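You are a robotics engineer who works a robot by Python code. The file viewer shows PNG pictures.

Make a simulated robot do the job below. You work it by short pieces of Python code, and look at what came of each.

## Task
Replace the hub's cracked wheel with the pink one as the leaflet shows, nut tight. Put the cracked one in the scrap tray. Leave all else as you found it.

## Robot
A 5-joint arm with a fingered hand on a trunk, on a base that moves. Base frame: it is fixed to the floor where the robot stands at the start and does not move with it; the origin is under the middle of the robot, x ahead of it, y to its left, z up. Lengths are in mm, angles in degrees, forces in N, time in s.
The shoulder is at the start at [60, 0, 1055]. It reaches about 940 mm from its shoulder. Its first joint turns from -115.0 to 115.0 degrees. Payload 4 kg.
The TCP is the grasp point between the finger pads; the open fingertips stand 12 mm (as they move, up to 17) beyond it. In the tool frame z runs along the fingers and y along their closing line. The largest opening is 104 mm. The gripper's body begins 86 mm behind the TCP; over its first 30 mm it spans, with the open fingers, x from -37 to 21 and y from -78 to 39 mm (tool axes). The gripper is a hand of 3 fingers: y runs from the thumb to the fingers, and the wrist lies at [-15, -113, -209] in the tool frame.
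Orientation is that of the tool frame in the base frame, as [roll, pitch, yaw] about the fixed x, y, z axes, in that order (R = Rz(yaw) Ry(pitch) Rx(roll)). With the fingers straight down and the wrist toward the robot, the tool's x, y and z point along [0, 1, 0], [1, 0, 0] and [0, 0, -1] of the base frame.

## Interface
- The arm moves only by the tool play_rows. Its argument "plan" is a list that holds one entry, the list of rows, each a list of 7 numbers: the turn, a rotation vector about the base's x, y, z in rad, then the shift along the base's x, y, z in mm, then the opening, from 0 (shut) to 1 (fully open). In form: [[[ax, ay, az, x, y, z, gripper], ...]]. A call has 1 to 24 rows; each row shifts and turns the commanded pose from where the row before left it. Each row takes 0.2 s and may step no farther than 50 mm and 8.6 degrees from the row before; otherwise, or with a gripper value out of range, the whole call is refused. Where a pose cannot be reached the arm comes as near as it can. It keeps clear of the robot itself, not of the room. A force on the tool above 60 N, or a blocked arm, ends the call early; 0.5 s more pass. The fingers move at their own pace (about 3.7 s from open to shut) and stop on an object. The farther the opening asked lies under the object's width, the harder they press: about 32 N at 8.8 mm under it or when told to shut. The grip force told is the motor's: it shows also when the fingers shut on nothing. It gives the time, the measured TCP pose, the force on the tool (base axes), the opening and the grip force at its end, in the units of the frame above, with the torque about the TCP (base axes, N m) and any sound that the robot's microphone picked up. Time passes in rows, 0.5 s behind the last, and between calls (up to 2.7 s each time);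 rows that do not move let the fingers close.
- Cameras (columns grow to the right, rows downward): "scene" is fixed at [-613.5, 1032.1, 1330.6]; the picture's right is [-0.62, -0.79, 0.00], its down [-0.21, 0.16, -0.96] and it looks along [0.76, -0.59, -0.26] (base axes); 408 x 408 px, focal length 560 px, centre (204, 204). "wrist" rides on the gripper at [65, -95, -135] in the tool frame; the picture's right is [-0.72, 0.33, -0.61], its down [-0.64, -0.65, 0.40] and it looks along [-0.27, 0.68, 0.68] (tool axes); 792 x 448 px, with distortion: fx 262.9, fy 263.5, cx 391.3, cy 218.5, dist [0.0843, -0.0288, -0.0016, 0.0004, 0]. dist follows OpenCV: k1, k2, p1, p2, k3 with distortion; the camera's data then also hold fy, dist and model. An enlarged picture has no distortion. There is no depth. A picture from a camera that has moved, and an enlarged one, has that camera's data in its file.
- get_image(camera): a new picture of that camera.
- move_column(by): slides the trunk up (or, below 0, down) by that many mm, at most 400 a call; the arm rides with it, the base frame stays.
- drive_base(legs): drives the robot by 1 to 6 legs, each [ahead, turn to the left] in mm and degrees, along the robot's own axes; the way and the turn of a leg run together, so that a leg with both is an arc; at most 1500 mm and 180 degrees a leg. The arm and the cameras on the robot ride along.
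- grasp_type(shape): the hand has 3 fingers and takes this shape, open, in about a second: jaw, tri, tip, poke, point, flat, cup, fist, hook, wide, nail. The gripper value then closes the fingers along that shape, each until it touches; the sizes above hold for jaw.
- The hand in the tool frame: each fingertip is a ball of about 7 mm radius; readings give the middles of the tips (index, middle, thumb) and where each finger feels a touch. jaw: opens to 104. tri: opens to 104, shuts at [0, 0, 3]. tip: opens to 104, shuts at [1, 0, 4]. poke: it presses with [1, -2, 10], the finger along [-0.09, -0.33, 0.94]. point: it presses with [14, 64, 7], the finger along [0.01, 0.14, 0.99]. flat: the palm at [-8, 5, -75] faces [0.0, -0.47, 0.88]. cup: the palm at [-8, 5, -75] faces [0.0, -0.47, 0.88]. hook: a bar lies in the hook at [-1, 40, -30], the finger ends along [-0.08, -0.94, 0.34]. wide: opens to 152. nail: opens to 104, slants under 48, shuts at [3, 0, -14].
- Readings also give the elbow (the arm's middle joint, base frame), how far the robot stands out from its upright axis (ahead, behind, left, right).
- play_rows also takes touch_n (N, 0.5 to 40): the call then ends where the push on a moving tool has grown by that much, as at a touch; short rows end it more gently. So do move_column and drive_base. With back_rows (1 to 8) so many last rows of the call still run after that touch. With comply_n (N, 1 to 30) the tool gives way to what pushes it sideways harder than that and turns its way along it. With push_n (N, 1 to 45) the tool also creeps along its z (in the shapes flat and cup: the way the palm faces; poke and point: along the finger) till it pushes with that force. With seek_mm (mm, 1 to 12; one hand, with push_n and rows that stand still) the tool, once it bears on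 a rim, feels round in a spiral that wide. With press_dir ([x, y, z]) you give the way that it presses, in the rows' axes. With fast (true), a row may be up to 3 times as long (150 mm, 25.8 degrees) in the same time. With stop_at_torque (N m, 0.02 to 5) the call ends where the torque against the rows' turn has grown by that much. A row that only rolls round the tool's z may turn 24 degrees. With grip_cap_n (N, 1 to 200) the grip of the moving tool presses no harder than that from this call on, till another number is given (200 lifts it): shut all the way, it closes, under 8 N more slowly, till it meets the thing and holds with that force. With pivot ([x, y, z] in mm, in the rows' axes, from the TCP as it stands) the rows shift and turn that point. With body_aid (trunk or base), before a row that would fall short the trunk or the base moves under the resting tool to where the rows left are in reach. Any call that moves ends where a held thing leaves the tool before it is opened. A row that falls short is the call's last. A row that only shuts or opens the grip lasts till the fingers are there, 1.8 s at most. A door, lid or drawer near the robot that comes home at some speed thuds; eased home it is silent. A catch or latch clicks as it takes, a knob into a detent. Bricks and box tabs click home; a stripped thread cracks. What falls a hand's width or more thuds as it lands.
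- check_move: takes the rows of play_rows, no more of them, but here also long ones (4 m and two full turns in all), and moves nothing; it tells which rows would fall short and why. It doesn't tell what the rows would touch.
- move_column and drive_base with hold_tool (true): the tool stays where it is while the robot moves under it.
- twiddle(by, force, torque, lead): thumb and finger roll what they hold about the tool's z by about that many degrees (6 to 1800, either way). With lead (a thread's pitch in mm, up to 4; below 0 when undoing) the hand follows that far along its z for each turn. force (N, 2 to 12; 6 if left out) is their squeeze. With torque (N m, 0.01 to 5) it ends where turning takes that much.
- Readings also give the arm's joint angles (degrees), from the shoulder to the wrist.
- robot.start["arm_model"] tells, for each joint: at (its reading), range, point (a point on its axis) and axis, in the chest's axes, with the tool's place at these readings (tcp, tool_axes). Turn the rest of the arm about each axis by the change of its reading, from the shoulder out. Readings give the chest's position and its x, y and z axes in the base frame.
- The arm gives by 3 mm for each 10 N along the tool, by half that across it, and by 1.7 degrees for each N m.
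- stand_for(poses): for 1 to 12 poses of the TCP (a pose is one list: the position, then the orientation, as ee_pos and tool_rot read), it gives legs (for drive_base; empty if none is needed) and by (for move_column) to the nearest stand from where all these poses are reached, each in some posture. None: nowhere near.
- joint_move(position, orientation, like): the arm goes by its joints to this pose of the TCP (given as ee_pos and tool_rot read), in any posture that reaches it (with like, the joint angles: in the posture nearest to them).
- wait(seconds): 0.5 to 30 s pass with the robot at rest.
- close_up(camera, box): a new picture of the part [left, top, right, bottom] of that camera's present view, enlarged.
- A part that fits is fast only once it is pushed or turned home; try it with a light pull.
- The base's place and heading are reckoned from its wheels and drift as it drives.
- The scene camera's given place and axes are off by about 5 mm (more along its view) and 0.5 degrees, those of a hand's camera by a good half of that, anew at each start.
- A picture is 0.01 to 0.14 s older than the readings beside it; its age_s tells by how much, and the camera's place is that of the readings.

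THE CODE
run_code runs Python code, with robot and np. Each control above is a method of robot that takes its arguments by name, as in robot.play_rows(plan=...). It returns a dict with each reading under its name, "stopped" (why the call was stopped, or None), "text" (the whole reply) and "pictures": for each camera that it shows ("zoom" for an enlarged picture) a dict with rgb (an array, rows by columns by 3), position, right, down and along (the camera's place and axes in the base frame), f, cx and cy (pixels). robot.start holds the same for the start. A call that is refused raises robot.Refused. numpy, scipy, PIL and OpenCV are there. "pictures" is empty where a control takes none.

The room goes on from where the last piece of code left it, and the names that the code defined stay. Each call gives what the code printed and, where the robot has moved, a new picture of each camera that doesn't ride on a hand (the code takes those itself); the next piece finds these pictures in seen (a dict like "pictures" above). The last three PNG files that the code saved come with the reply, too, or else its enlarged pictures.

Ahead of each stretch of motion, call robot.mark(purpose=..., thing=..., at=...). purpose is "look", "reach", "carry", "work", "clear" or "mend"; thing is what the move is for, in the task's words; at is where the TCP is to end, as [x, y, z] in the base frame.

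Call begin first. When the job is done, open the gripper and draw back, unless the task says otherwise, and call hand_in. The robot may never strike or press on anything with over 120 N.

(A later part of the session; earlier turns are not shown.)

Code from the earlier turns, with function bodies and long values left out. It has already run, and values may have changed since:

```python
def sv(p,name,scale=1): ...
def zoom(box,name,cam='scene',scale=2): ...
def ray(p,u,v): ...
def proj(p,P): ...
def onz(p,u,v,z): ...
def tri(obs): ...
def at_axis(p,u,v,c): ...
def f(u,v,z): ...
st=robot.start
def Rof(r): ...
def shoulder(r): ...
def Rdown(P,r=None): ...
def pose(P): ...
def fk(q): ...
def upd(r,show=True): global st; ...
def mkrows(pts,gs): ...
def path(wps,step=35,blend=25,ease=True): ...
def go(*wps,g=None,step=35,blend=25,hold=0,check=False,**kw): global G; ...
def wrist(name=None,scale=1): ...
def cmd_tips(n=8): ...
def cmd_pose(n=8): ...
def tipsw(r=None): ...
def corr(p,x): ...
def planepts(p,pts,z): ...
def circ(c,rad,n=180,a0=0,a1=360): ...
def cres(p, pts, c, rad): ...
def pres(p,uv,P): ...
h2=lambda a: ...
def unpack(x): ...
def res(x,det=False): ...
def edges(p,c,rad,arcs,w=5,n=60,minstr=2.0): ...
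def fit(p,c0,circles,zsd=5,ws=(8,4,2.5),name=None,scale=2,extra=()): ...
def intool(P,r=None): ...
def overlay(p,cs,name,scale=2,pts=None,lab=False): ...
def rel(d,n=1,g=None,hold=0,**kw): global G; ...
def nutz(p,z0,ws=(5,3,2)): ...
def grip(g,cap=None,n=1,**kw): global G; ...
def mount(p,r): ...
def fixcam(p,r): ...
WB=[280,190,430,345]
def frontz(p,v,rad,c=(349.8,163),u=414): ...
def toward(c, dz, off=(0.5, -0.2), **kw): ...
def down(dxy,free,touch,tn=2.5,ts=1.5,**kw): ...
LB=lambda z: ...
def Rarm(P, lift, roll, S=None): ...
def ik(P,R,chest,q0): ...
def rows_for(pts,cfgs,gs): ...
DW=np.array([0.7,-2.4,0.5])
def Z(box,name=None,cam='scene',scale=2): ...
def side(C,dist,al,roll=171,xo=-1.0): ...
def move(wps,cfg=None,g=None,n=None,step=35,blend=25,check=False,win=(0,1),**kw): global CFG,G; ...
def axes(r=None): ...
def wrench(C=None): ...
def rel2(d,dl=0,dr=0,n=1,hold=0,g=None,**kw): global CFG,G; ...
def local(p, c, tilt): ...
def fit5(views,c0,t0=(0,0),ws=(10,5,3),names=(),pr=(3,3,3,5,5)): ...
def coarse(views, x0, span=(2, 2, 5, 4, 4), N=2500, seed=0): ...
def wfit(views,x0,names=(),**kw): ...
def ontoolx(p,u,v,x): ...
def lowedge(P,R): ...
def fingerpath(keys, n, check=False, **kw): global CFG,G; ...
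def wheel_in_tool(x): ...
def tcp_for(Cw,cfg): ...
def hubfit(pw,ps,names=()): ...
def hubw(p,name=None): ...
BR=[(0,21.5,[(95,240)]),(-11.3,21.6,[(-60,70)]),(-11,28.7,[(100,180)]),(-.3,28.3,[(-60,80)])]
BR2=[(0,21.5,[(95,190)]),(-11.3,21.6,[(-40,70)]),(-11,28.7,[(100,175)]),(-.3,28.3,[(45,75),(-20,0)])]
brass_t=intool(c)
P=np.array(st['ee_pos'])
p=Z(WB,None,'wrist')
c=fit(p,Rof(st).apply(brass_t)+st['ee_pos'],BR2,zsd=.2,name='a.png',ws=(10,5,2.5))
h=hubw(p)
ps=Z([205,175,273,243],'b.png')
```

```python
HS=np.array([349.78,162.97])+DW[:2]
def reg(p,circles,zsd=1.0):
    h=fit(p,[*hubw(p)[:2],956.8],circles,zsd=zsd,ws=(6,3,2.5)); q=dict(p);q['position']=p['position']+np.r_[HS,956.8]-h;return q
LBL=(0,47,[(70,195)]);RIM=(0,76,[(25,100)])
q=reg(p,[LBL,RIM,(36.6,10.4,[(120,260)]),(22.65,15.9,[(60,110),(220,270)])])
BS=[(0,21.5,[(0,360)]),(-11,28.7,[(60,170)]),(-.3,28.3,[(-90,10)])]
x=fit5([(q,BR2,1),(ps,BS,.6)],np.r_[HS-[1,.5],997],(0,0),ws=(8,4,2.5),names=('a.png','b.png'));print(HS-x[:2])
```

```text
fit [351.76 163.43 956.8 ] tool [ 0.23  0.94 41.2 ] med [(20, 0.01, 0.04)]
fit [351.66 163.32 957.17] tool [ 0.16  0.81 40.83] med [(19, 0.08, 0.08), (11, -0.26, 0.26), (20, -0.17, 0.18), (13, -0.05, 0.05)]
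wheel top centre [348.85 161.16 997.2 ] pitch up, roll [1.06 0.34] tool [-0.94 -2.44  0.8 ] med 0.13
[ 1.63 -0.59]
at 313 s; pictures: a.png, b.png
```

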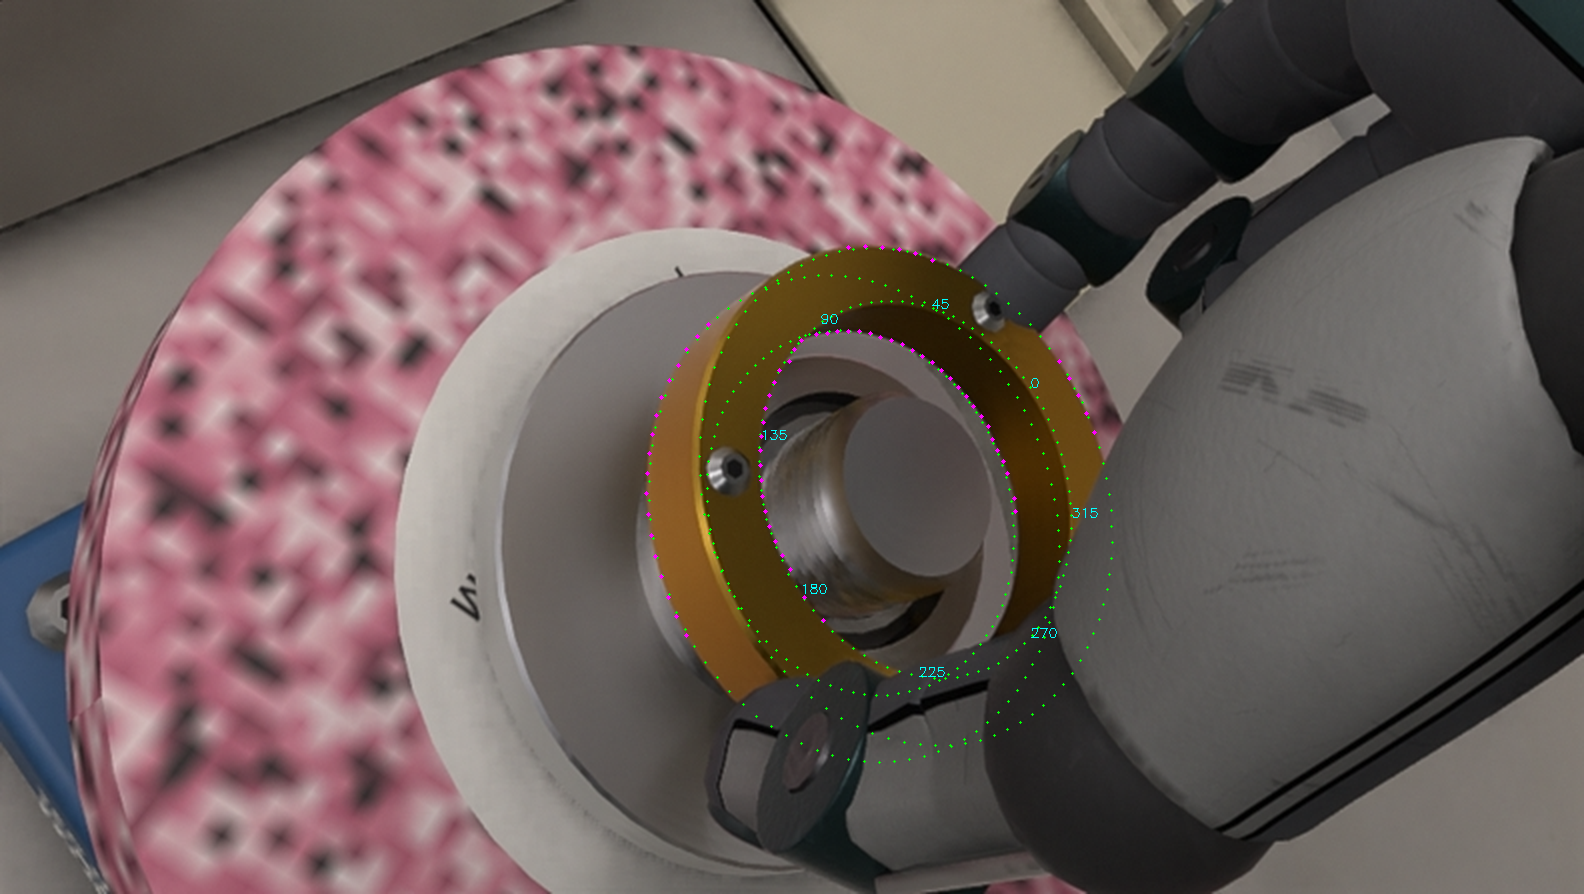

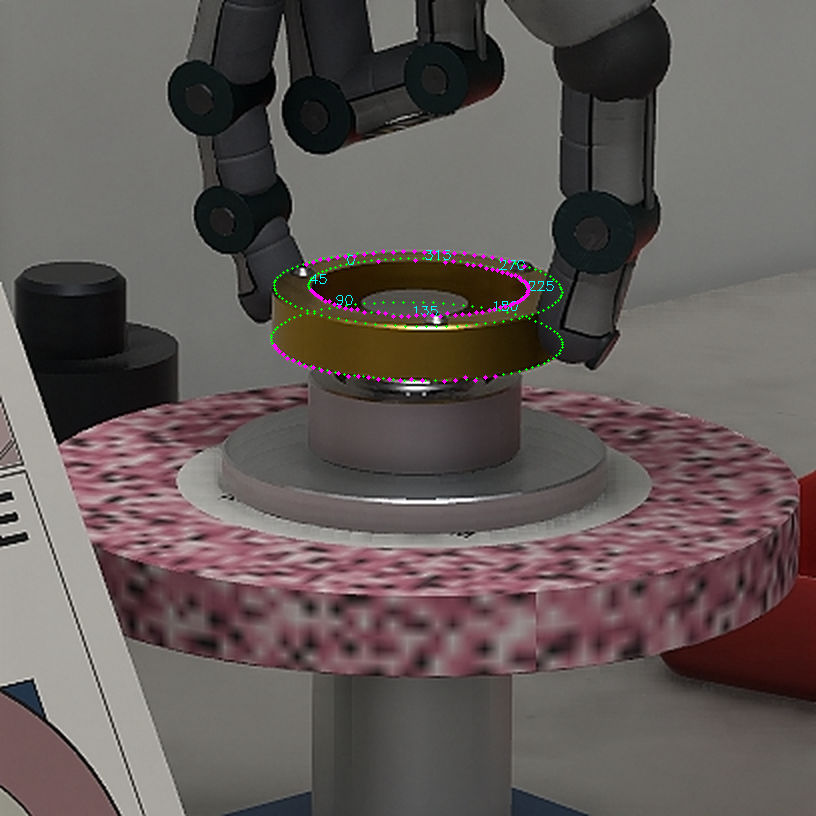

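```python
r=rel([1.4,-0.4,-4])
p=Z(WB,None,'wrist');ps=Z([205,175,273,243])
q=reg(p,[LBL,RIM,(36.6,10.4,[(120,260)]),(22.65,15.9,[(60,110),(220,270)])])
x=fit5([(q,BR2,1),(ps,BS,.6)],np.r_[HS,993.2],(1,0),ws=(8,4,2.5));d=HS-x[:2];print(d)
assert np.linalg.norm(d)<2.5
r=down(d*.7,1.2,21,tn=6,ts=2.3)
ps=Z([205,175,273,243],'b.png');p=Z(WB,'a.png','wrist')
```

```text
t 313.4 pos [352.7, 160.7, 993.1] rot [179.8, 0.0, 110.4] F [-0.4, 0.7, -1.3] T [0.0, -0.01, -0.04] open 49.7 ff 11.5 stopped None
fit [352.26 161.99 956.8 ] tool [ 1.36 -0.09 36.3 ] med [(20, -0.02, 0.05)]
fit [352.3  161.91 956.74] tool [ 1.27 -0.08 36.36] med [(20, 0.04, 0.05), (10, -0.13, 0.16), (20, -0.1, 0.1), (16, -0.1, 0.12)]
wheel top centre [349.93 160.42 993.08] pitch up, roll [ 1.01 -0.26] tool [ 0.7  -2.7   0.01] med 0.1
[0.55 0.15]
t 316.2 pos [353.4, 162.1, 975.8] rot [179.7, 0.0, 110.4] F [-0.2, 0.7, 0.2] T [0.01, -0.08, -0.01] open 49.7 ff 11.8 stopped stopped in row 11: the force on the tool changed by as much as was asked; the commanded pose now lies on the row's line, as far along as the tool got
at 316 s; pictures: scene, b.png, a.png
```

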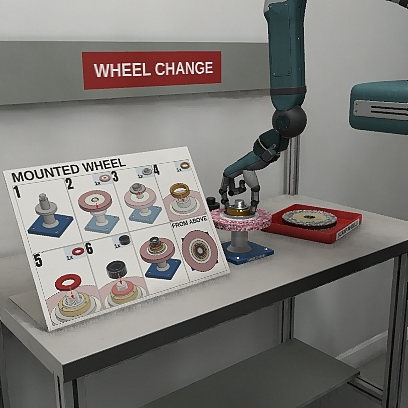

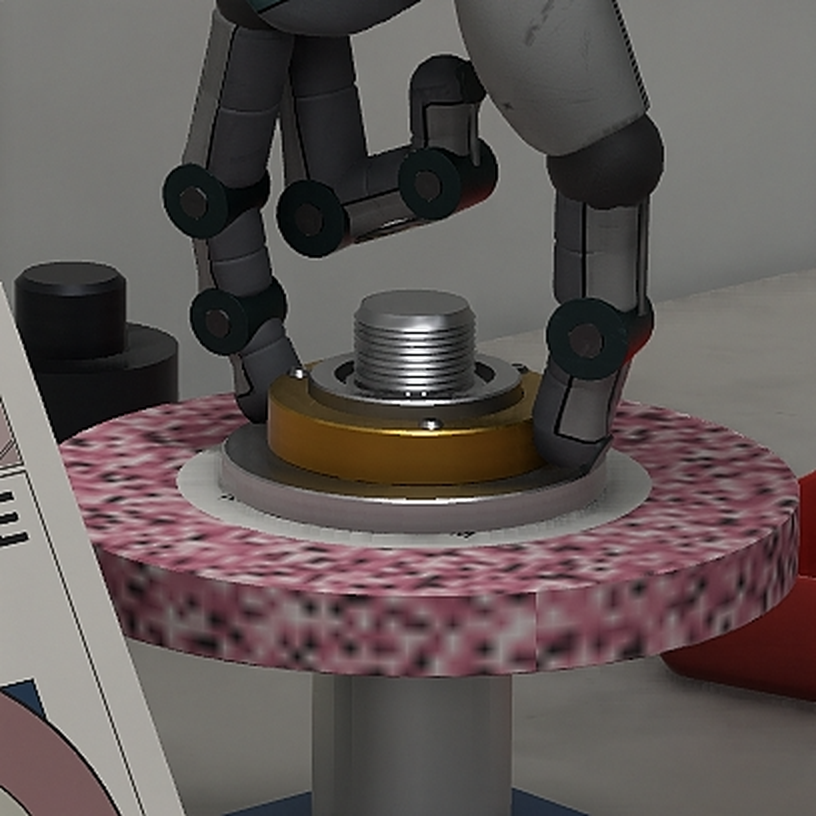

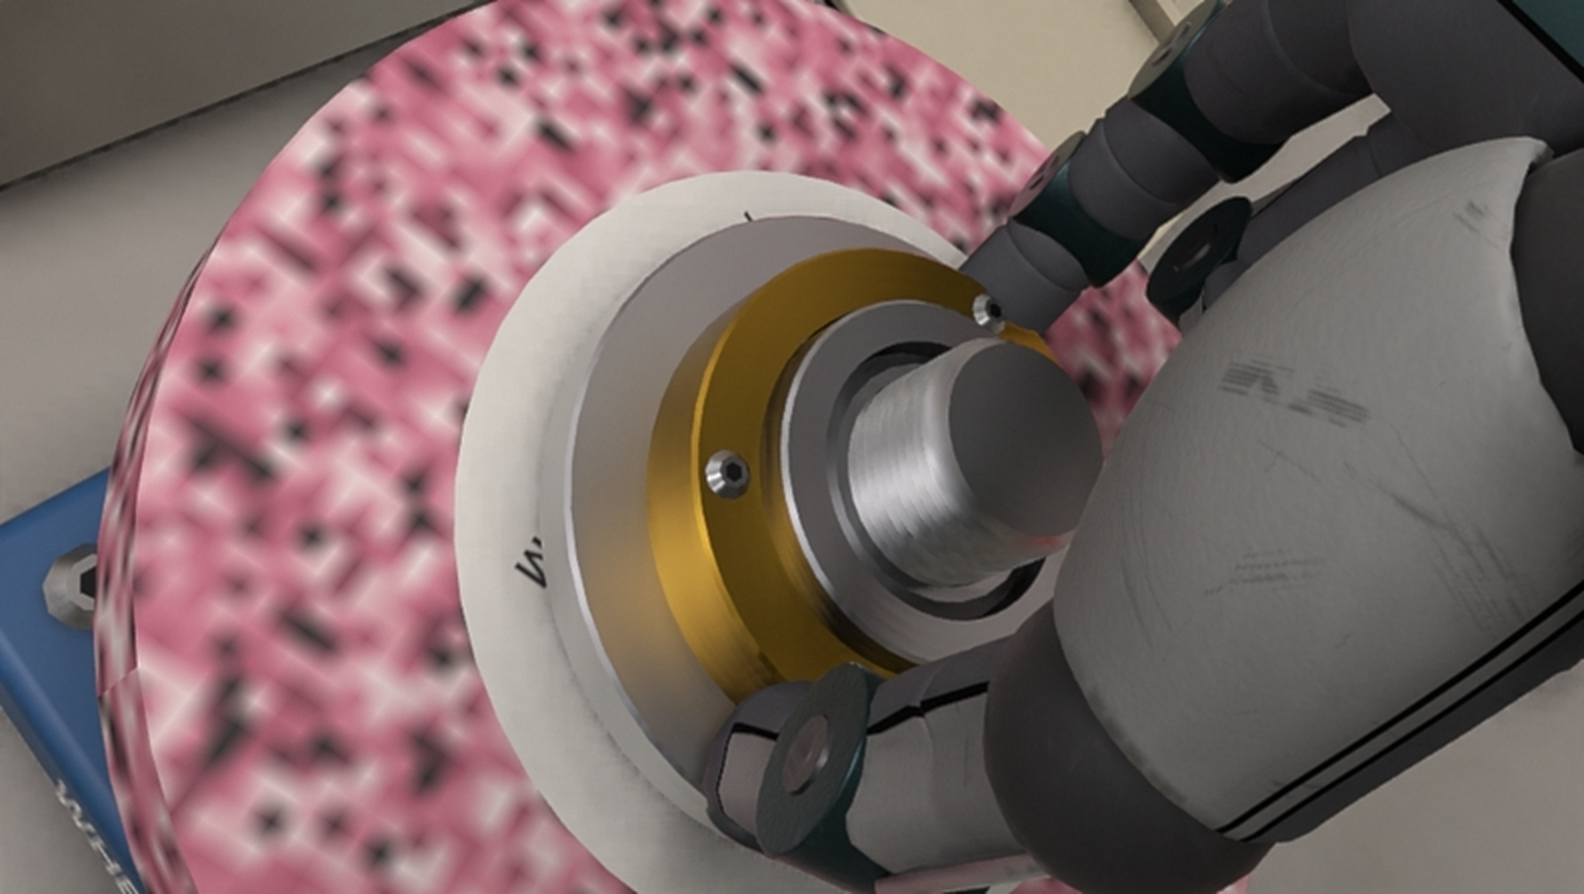

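```python
robot.mark(purpose='clear',thing='brass ring',at=[352,162,1020])
r=grip(0.65)
robot.mark(purpose='reach',thing='red washer',at=[613.5,291.5,887.7])
r=go([353,162,1020],[440,145,1020],[580,195,960],[613.5,291.5,925],[613.5,291.5,903],blend=30)
WASH2=[(0,12.2,[(0,360)]),(-.3,23.6,[(-25,80)]),(-3.7,23.7,[(100,170)])]
p=Z(WB,None,'wrist'); c=fit(p,[613.5,291.5,886.3],WASH2,zsd=.8,name='a.png',ws=(16,8,4,2.5))
ps=Z([205,175,273,243],'b.png')
```

```text
t 317.5 pos [353.3, 162.2, 975.6] rot [179.8, 0.0, 110.4] F [-0.4, 0.7, 0.2] T [-0.01, 0.01, 0.0] open 69.6 ff 0.1 stopped None
  tips [[0.2, 41.2, 3.6], [-8.7, -4.3, -48.3], [0.0, -42.2, 3.4]] touch None mean [-0.32, -0.38, 0.29]
t 320.6 pos [612.3, 290.9, 903.0] rot [-179.6, -0.1, 112.7] F [0.6, -0.4, 0.1] T [-0.03, -0.01, 0.0] open 69.6 ff 0.0 stopped None
fit [613.73 291.05 886.37] tool [-0.44  1.49 16.62] med [(59, -0.05, 0.06), (17, -0.05, 0.06), (11, 0.11, 0.14)]
at 321 s; pictures: scene, a.png, b.png
```

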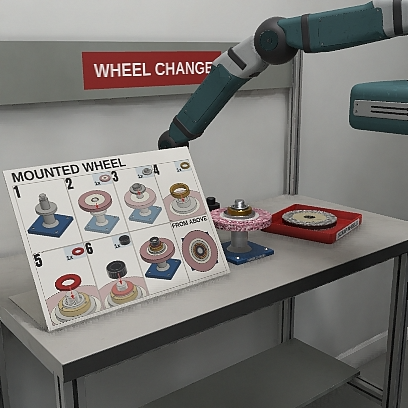

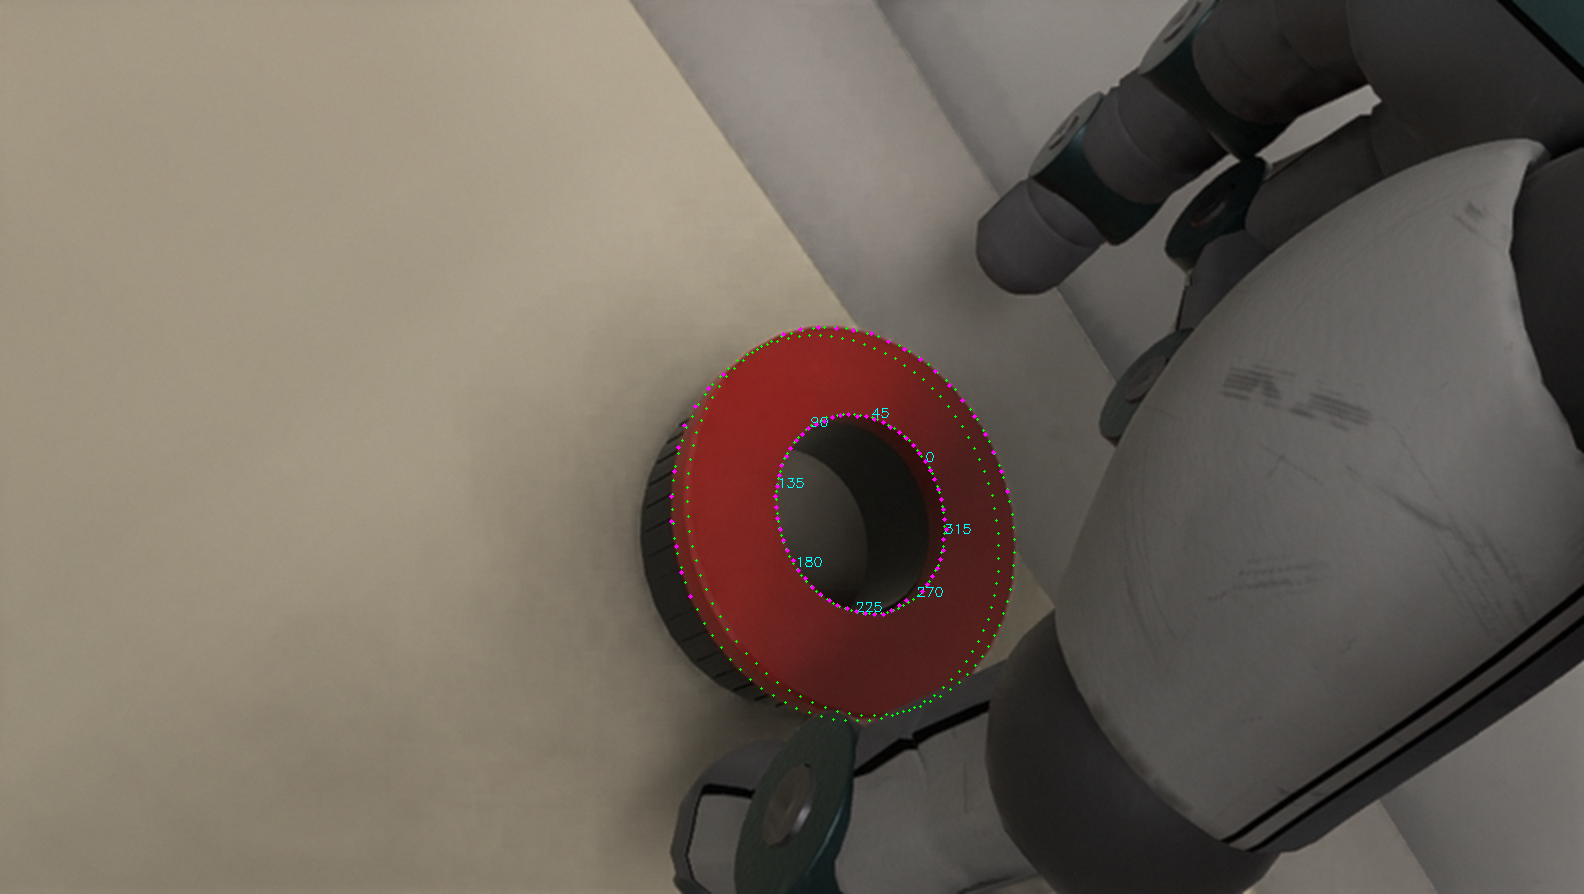

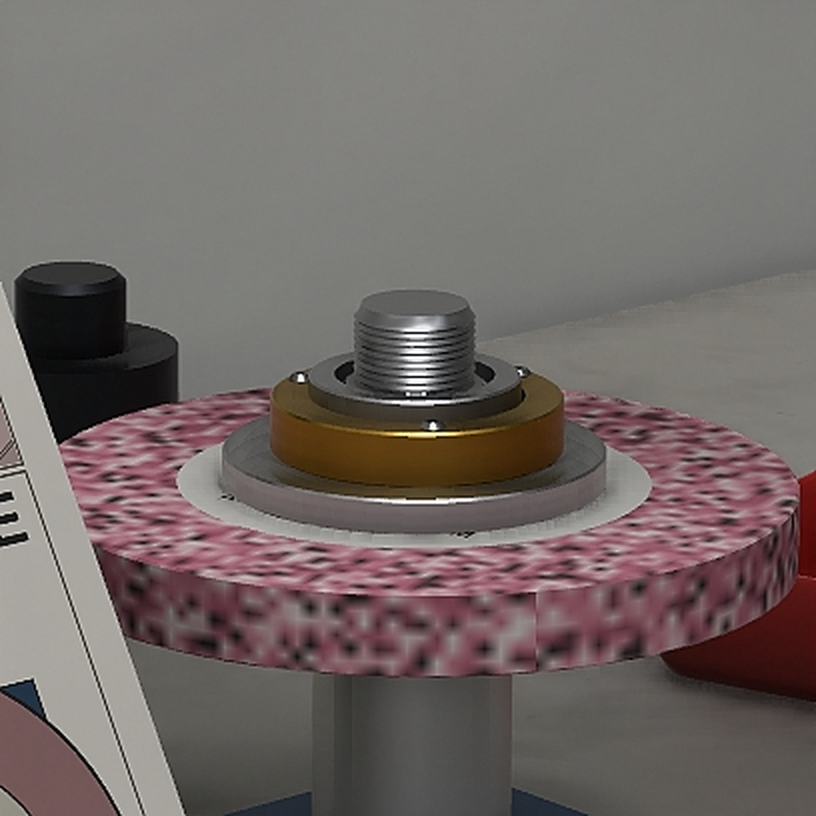

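```python
r=toward(c,-15.4,off=(0.6,0.2),n=3,g=0.52)
p=Z(WB,None,'wrist'); c=fit(p,[*st['ee_pos'][:2],886.3],WASH2,zsd=.8,ws=(14,8,4,2.5)); t=intool(c)
if abs(t[2]-1.2)>1.0 or abs(t[0]-.6)>1.8: r=toward(c,-(t[2]-1.2),off=(0.6,0.2))
robot.mark(purpose='carry',thing='red washer',at=[351.5,161.5,984.5])
r=grip(0,8,2)
WASH3=[(0,12.2,[(0,360)]),(-.3,23.6,[(-25,0),(50,80)]),(-3.7,23.7,[(100,170)])]
p=Z(WB,None,'wrist'); c=fit(p,[*st['ee_pos'][:2],886.3],WASH3,zsd=.8,ws=(14,8,4,2.5),name='c.png'); wash_t=intool(c)
assert 40<st['opening']<46
P=np.array(st['ee_pos'])
r=go(P+[0,0,40],[580,195,960],[450,148,1016],[351.8,161.5,1016],[351.8,161.5,1005],step=28,blend=25)
p=Z(WB,None,'wrist');ps=Z([205,175,273,243])
q=reg(p,[LBL,RIM],zsd=.7)
WSS=[(0,12.2,[(0,360)]),(-3.7,23.6,[(60,170)]),(-.3,23.5,[(-90,0)])]
x=fit5([(q,WASH3,1),(ps,WSS,.7)],Rof(st).apply(wash_t)+st['ee_pos']+q['position']-p['position'],(0,0),ws=(8,4,2.5),names=('a.png','b.png'));d=HS-x[:2];print(d)
```

```text
move [  1.47  -0.48 -15.4 ]
t 321.6 pos [612.0, 290.2, 887.5] rot [-179.6, 0.0, 112.6] F [-0.3, -0.2, -0.7] T [0.0, -0.02, 0.01] open 53.5 ff 0.2 stopped None
fit [612.15 291.58 885.58] tool [1.22 0.68 1.91] med [(59, -0.06, 0.07), (17, -0.0, 0.06), (10, 0.13, 0.16)]
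t 323.1 pos [612.1, 290.2, 887.3] rot [-179.6, 0.0, 112.6] F [0.7, -0.3, 0.4] T [0.03, -0.02, -0.02] open 40.6 ff 7.9 stopped None
  tips [[0.1, 27.6, 4.3], [-8.0, -3.1, -55.2], [-0.1, -29.9, 2.9]] touch [[-0.2, 21.5, 3.3], None, [0.1, -23.9, 3.2]] mean [0.45, 0.21, 0.15]
fit [611.38 291.27 885.7 ] tool [ 1.26 -0.25  1.6 ] med [(58, -0.06, 0.07), (9, -0.04, 0.08), (9, 0.1, 0.11)]
t 326.6 pos [352.0, 160.8, 1005.4] rot [179.5, 0.1, 110.3] F [1.4, 0.4, -0.3] T [-0.02, -0.01, 0.02] open 40.6 ff 7.9 stopped None
fit [351.46 162.78 956.8 ] tool [ 2.13 -0.24 48.6 ] med [(19, -0.01, 0.05)]
fit [351.71 162.79 956.03] tool [ 2.05 -0.01 49.37] med [(19, -0.0, 0.07), (11, -0.06, 0.12)]
wheel top centre [ 350.64  159.41 1003.45] pitch up, roll [ 0.85 -1.35] tool [-0.83 -1.77  1.93] med 0.1
[-0.16  1.16]
at 327 s; pictures: scene, c.png, a.png, b.png
```

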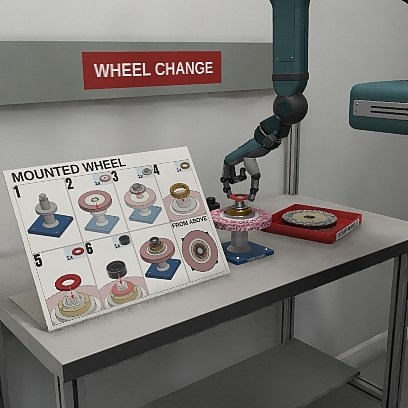

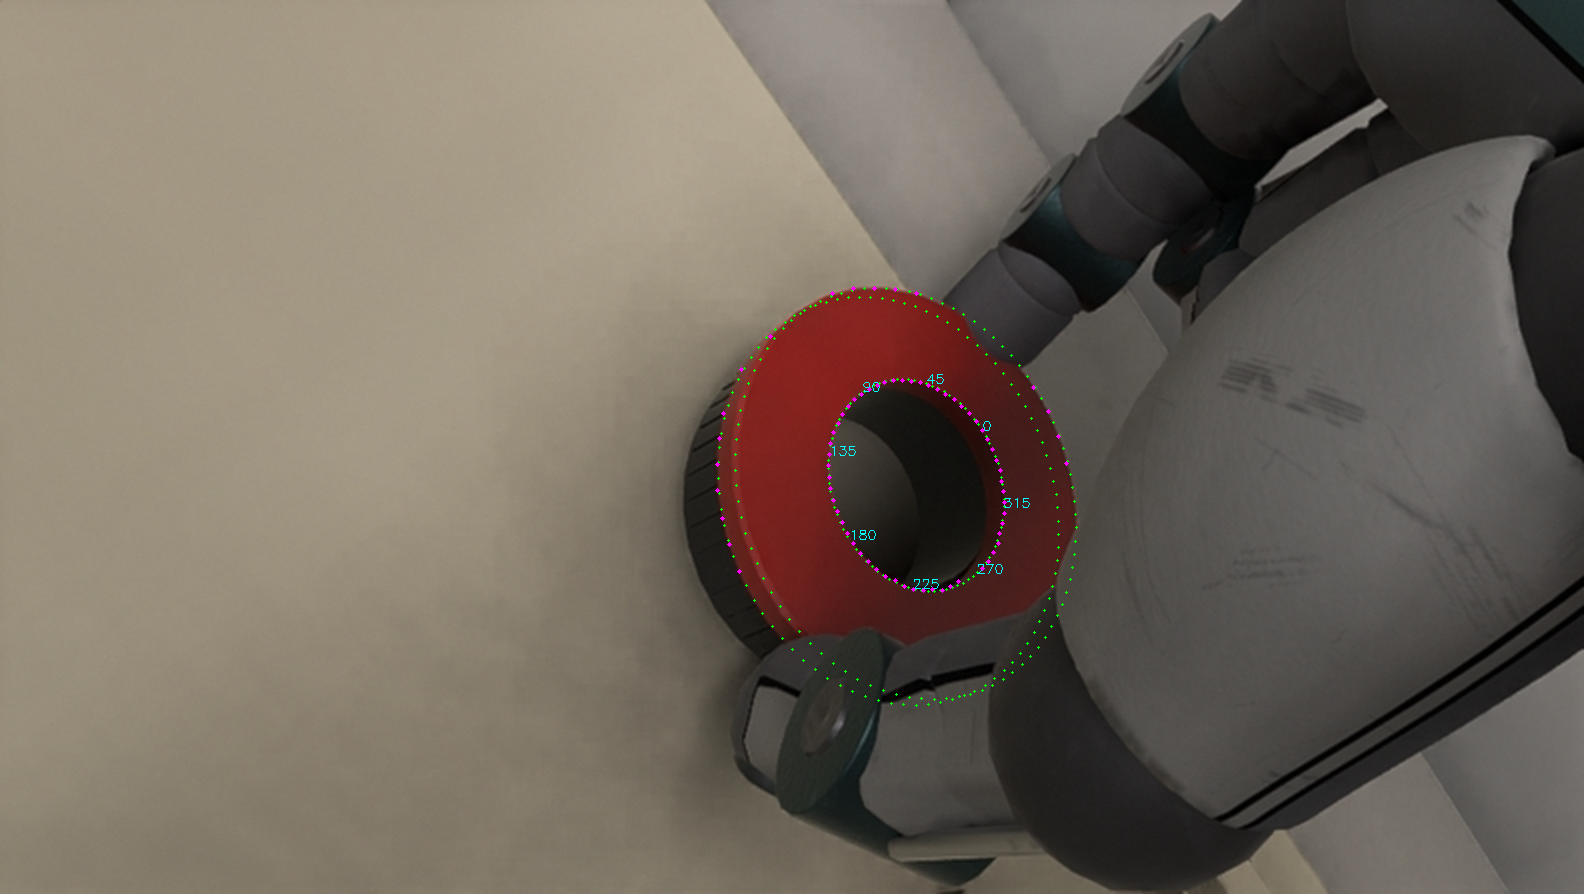

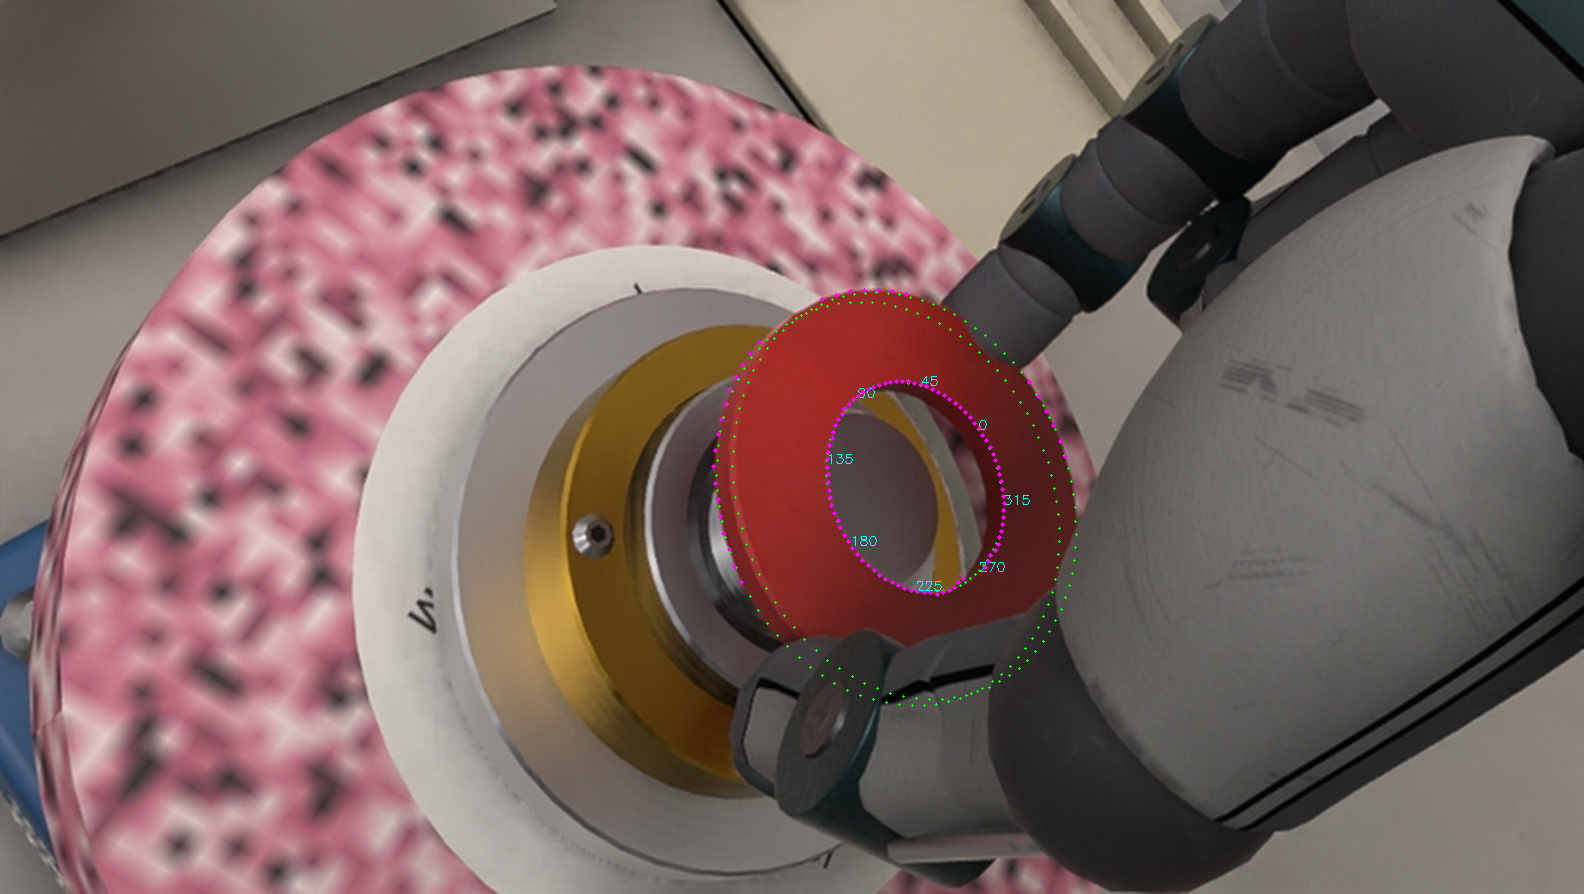

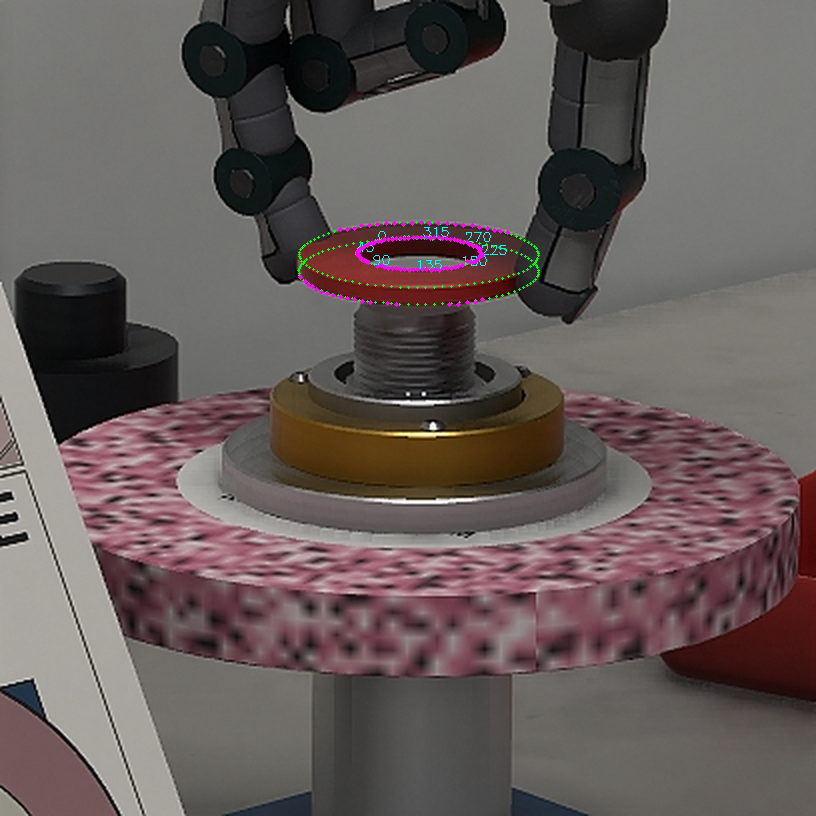

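```python
r=rel([-0.1,1.0,-4.2])
p=Z(WB,None,'wrist');ps=Z([205,175,273,243]);q=reg(p,[LBL,RIM],zsd=.7)
x=fit5([(q,WASH3,1),(ps,WSS,.7)],np.r_[HS,999.3],(1,-1),ws=(8,4,2.5));d=HS-x[:2];print(d)
assert np.linalg.norm(d)<2.5
r=down(d*.7,1.0,18,tn=5,ts=2.0)
ps=Z([205,175,273,243],'b.png');p=Z(WB,'a.png','wrist')
```

```text
t 327.3 pos [351.6, 161.1, 1000.6] rot [179.7, 0.0, 110.3] F [-0.8, -0.5, -0.8] T [0.0, -0.02, 0.02] open 40.6 ff 8.0 stopped None
fit [351.07 161.89 956.79] tool [ 0.93 -0.46 43.81] med [(19, -0.0, 0.06)]
fit [351.75 161.91 954.87] tool [ 0.7   0.18 45.73] med [(19, -0.0, 0.06), (12, -0.1, 0.16)]
wheel top centre [ 349.78  160.7  1000.38] pitch up, roll [ 0.33 -1.35] tool [ 0.26 -1.84  0.21] med 0.08
[ 0.7  -0.13]
t 330.0 pos [353.4, 162.7, 984.8] rot [179.7, 0.0, 110.3] F [0.9, -0.5, 2.1] T [-0.01, 0.0, 0.01] open 40.6 ff 8.1 stopped stopped in row 10: the force on the tool changed by as much as was asked; the commanded pose now lies on the row's line, as far along as the tool got
at 330 s; pictures: scene, b.png, a.png
```

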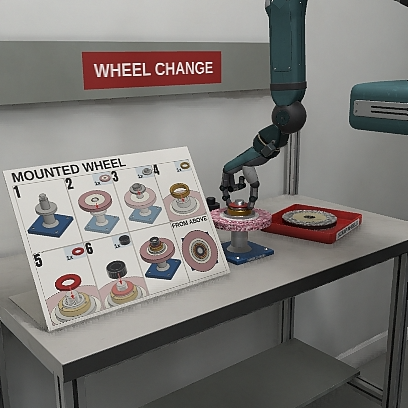

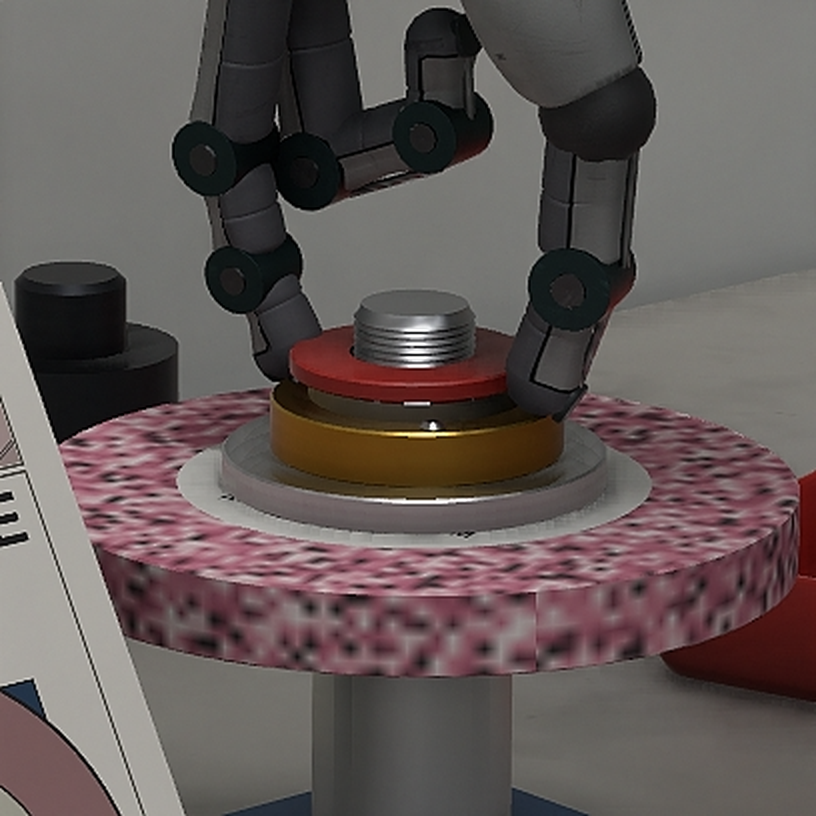

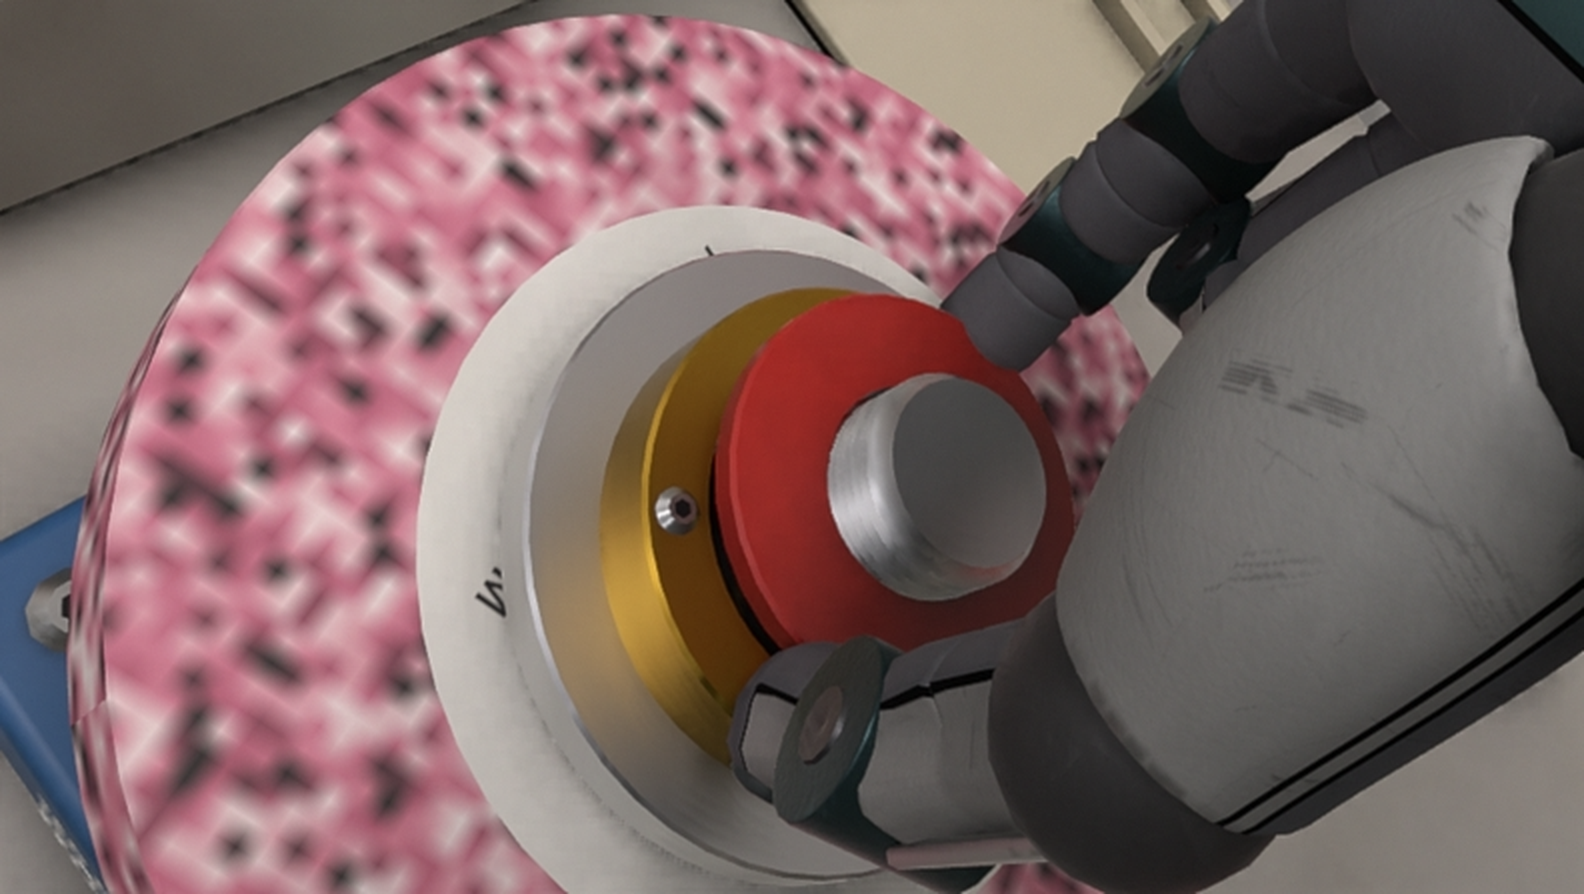

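```python
robot.mark(purpose='clear',thing='red washer',at=[352,162,1020])
r=grip(0.57)
robot.mark(purpose='reach',thing='nut',at=[613.3,291.3,878.5])
r=go([353,162,1020],[440,145,1020],[580,195,960],[613.5,291.5,925],[613.5,291.5,896],blend=30)
NUT3=[(0,12.1,[(0,360)]),(-.5,20.8,[(-25,60)]),(-15.3,20.9,[(90,170)])]
p=Z(WB,None,'wrist'); c=fit(p,[613.5,291.5,882.3],NUT3,zsd=.8,name='a.png',ws=(16,8,4,2.5))
ps=Z([205,175,273,243],'b.png')
```

```text
t 331.2 pos [353.6, 162.7, 984.5] rot [179.7, 0.0, 110.3] F [0.1, 0.2, -0.4] T [0.01, 0.02, 0.0] open 61.0 ff 0.1 stopped None
  tips [[-0.1, 37.3, 4.3], [-8.8, -3.7, -48.2], [-0.1, -37.4, 3.2]] touch None mean [-0.01, -0.23, 0.85]
t 334.3 pos [614.0, 292.5, 895.2] rot [-179.9, -0.1, 112.7] F [0.1, 0.4, -0.3] T [0.01, 0.03, 0.0] open 61.1 ff 0.1 stopped None
fit [613.6  291.5  882.59] tool [-0.79 -0.73 12.61] med [(58, 0.07, 0.07), (14, -0.08, 0.08), (13, -0.07, 0.07)]
at 334 s; pictures: scene, a.png, b.png
```

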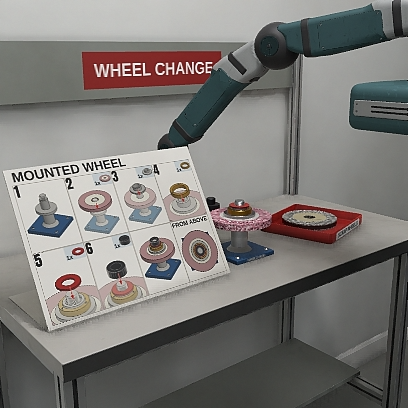

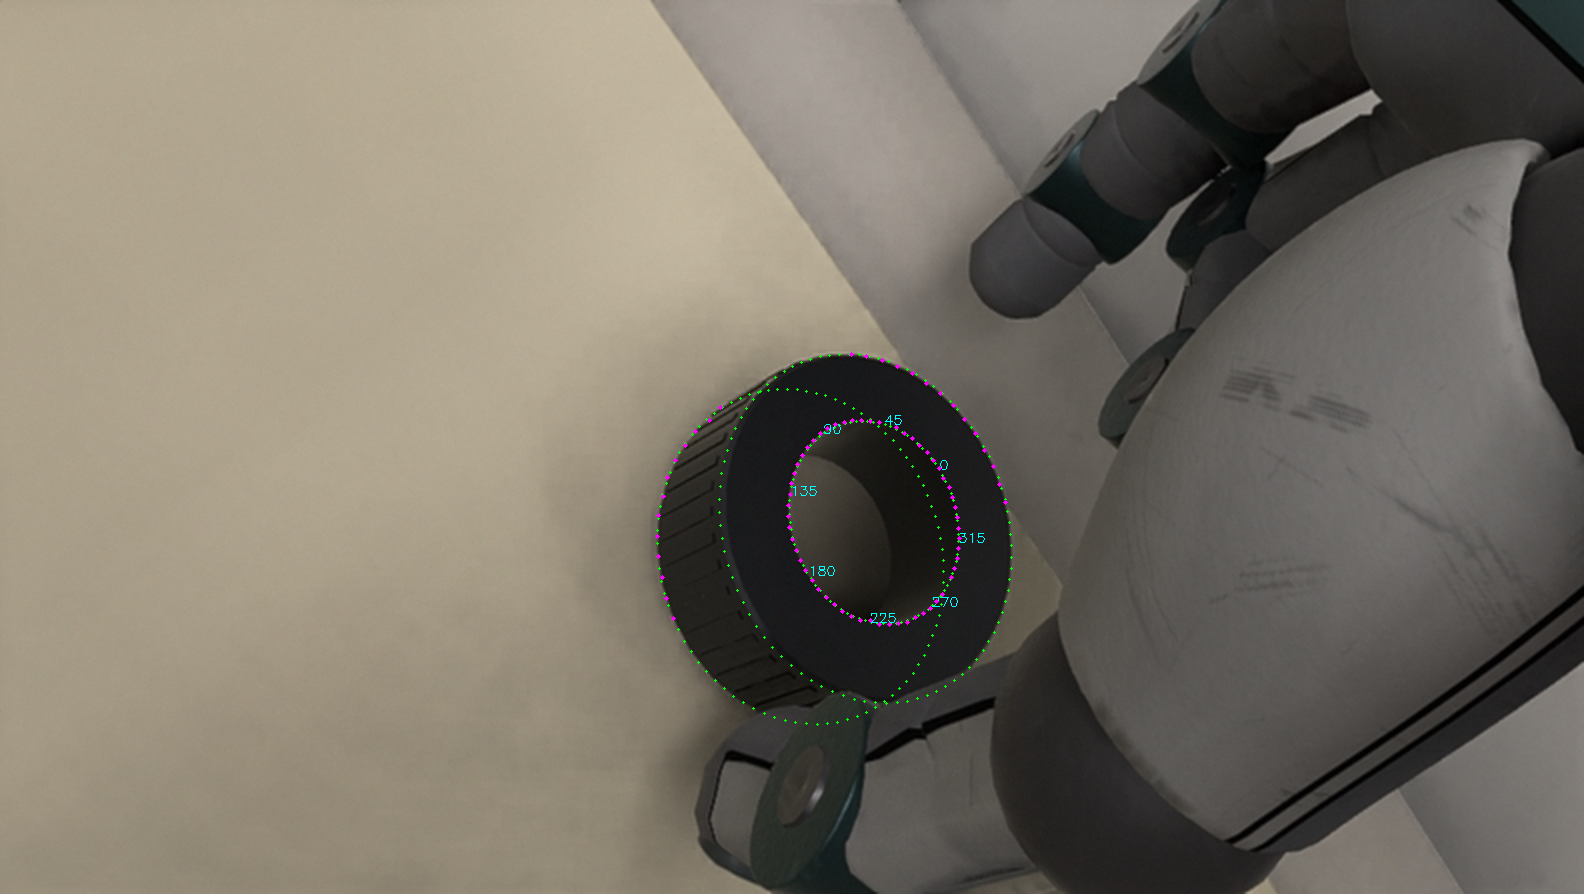

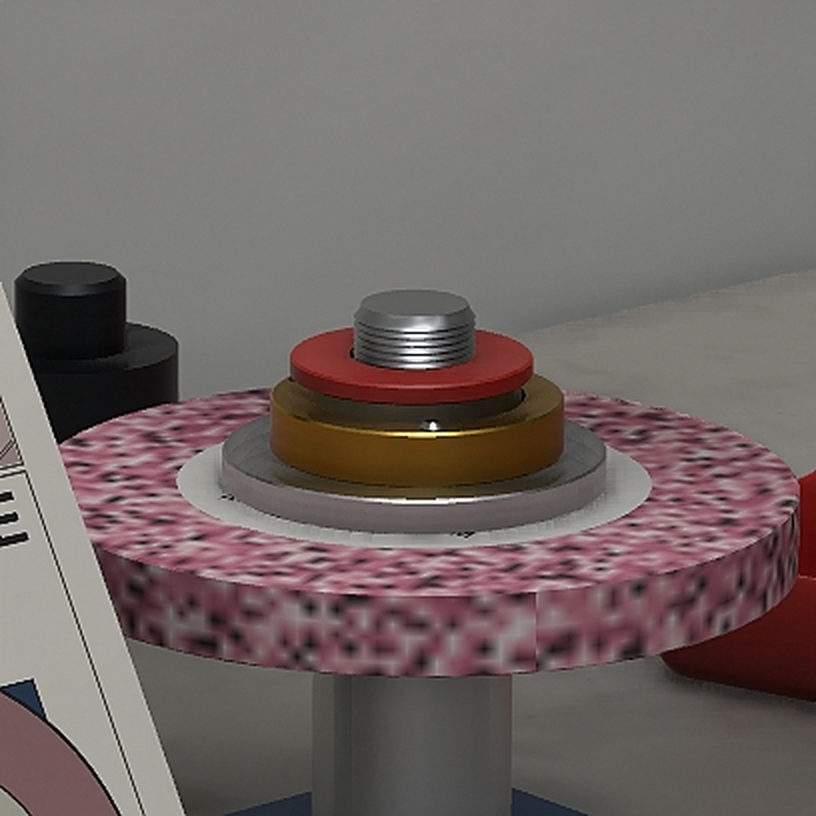

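```python
r=toward(c,-16.4,off=(0.6,-0.3),n=3,g=0.46)
robot.mark(purpose='carry',thing='nut',at=[352,161.8,1003.5])
r=grip(0,10,2)
NUT4=[(0,12.1,[(0,360)]),(-.5,20.8,[(-25,0),(45,60)]),(-15.3,20.9,[(90,170)])]
p=Z(WB,None,'wrist'); c=fit(p,[*st['ee_pos'][:2],882.3],NUT4,zsd=.8,ws=(14,8,4,2.5)); nut_t=intool(c)
assert 33<st['opening']<41
P=np.array(st['ee_pos'])
r=go(P+[0,0,45],[580,195,960],[450,148,1022],[352,161.8,1022],[352,161.8,1011.5],step=28,blend=25)
p=Z(WB,None,'wrist');ps=Z([205,175,273,243])
q=reg(p,[LBL,RIM],zsd=.3)
NS=[(0,12.1,[(0,360)]),(-15.3,20.9,[(60,170)]),(-.4,20.9,[(-90,0)])]
x=fit5([(q,NUT4,1),(ps,NS,.7)],Rof(st).apply(nut_t)+st['ee_pos']+q['position']-p['position'],(0,0),ws=(8,4,2.5),names=('a.png','b.png'));d=HS-x[:2];print(d)
```

```text
move [  0.11  -1.43 -16.4 ]
t 335.4 pos [613.5, 290.9, 879.1] rot [180.0, -0.1, 112.7] F [-0.5, -0.3, 0.2] T [-0.01, 0.0, 0.03] open 46.6 ff 0.1 stopped None
t 337.5 pos [613.1, 289.6, 878.7] rot [179.9, 0.1, 112.6] F [1.0, 0.3, 0.5] T [-0.01, 0.01, 0.0] open 35.3 ff 9.7 stopped None
  tips [[0.3, 24.9, 3.6], [-8.6, -3.8, -59.1], [0.5, -25.2, 3.3]] touch [[-1.1, 19.8, 3.9], None, [1.3, -20.6, 3.1]] mean [-0.14, 0.27, 0.02]
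fit [612.68 289.91 882.91] tool [ 0.44 -0.26 -4.22] med [(58, 0.07, 0.08), (7, -0.1, 0.1), (13, -0.07, 0.07)]
t 341.3 pos [353.0, 162.1, 1013.7] rot [-179.7, 0.2, 110.5] F [0.0, -0.4, -1.6] T [0.0, 0.02, 0.0] open 35.5 ff 10.1 stopped None
fit [351.53 163.06 956.8 ] tool [ 1.61 -0.74 56.9 ] med [(18, -0.01, 0.05)]
fit [351.55 162.99 956.44] tool [ 1.54 -0.75 57.26] med [(18, 0.0, 0.07), (11, -0.16, 0.26)]
wheel top centre [ 352.58  159.41 1016.87] pitch up, roll [0.74 0.12] tool [-2.38 -1.36 -3.15] med 0.13
[-2.1   1.16]
at 341 s; pictures: scene, a.png, b.png
```

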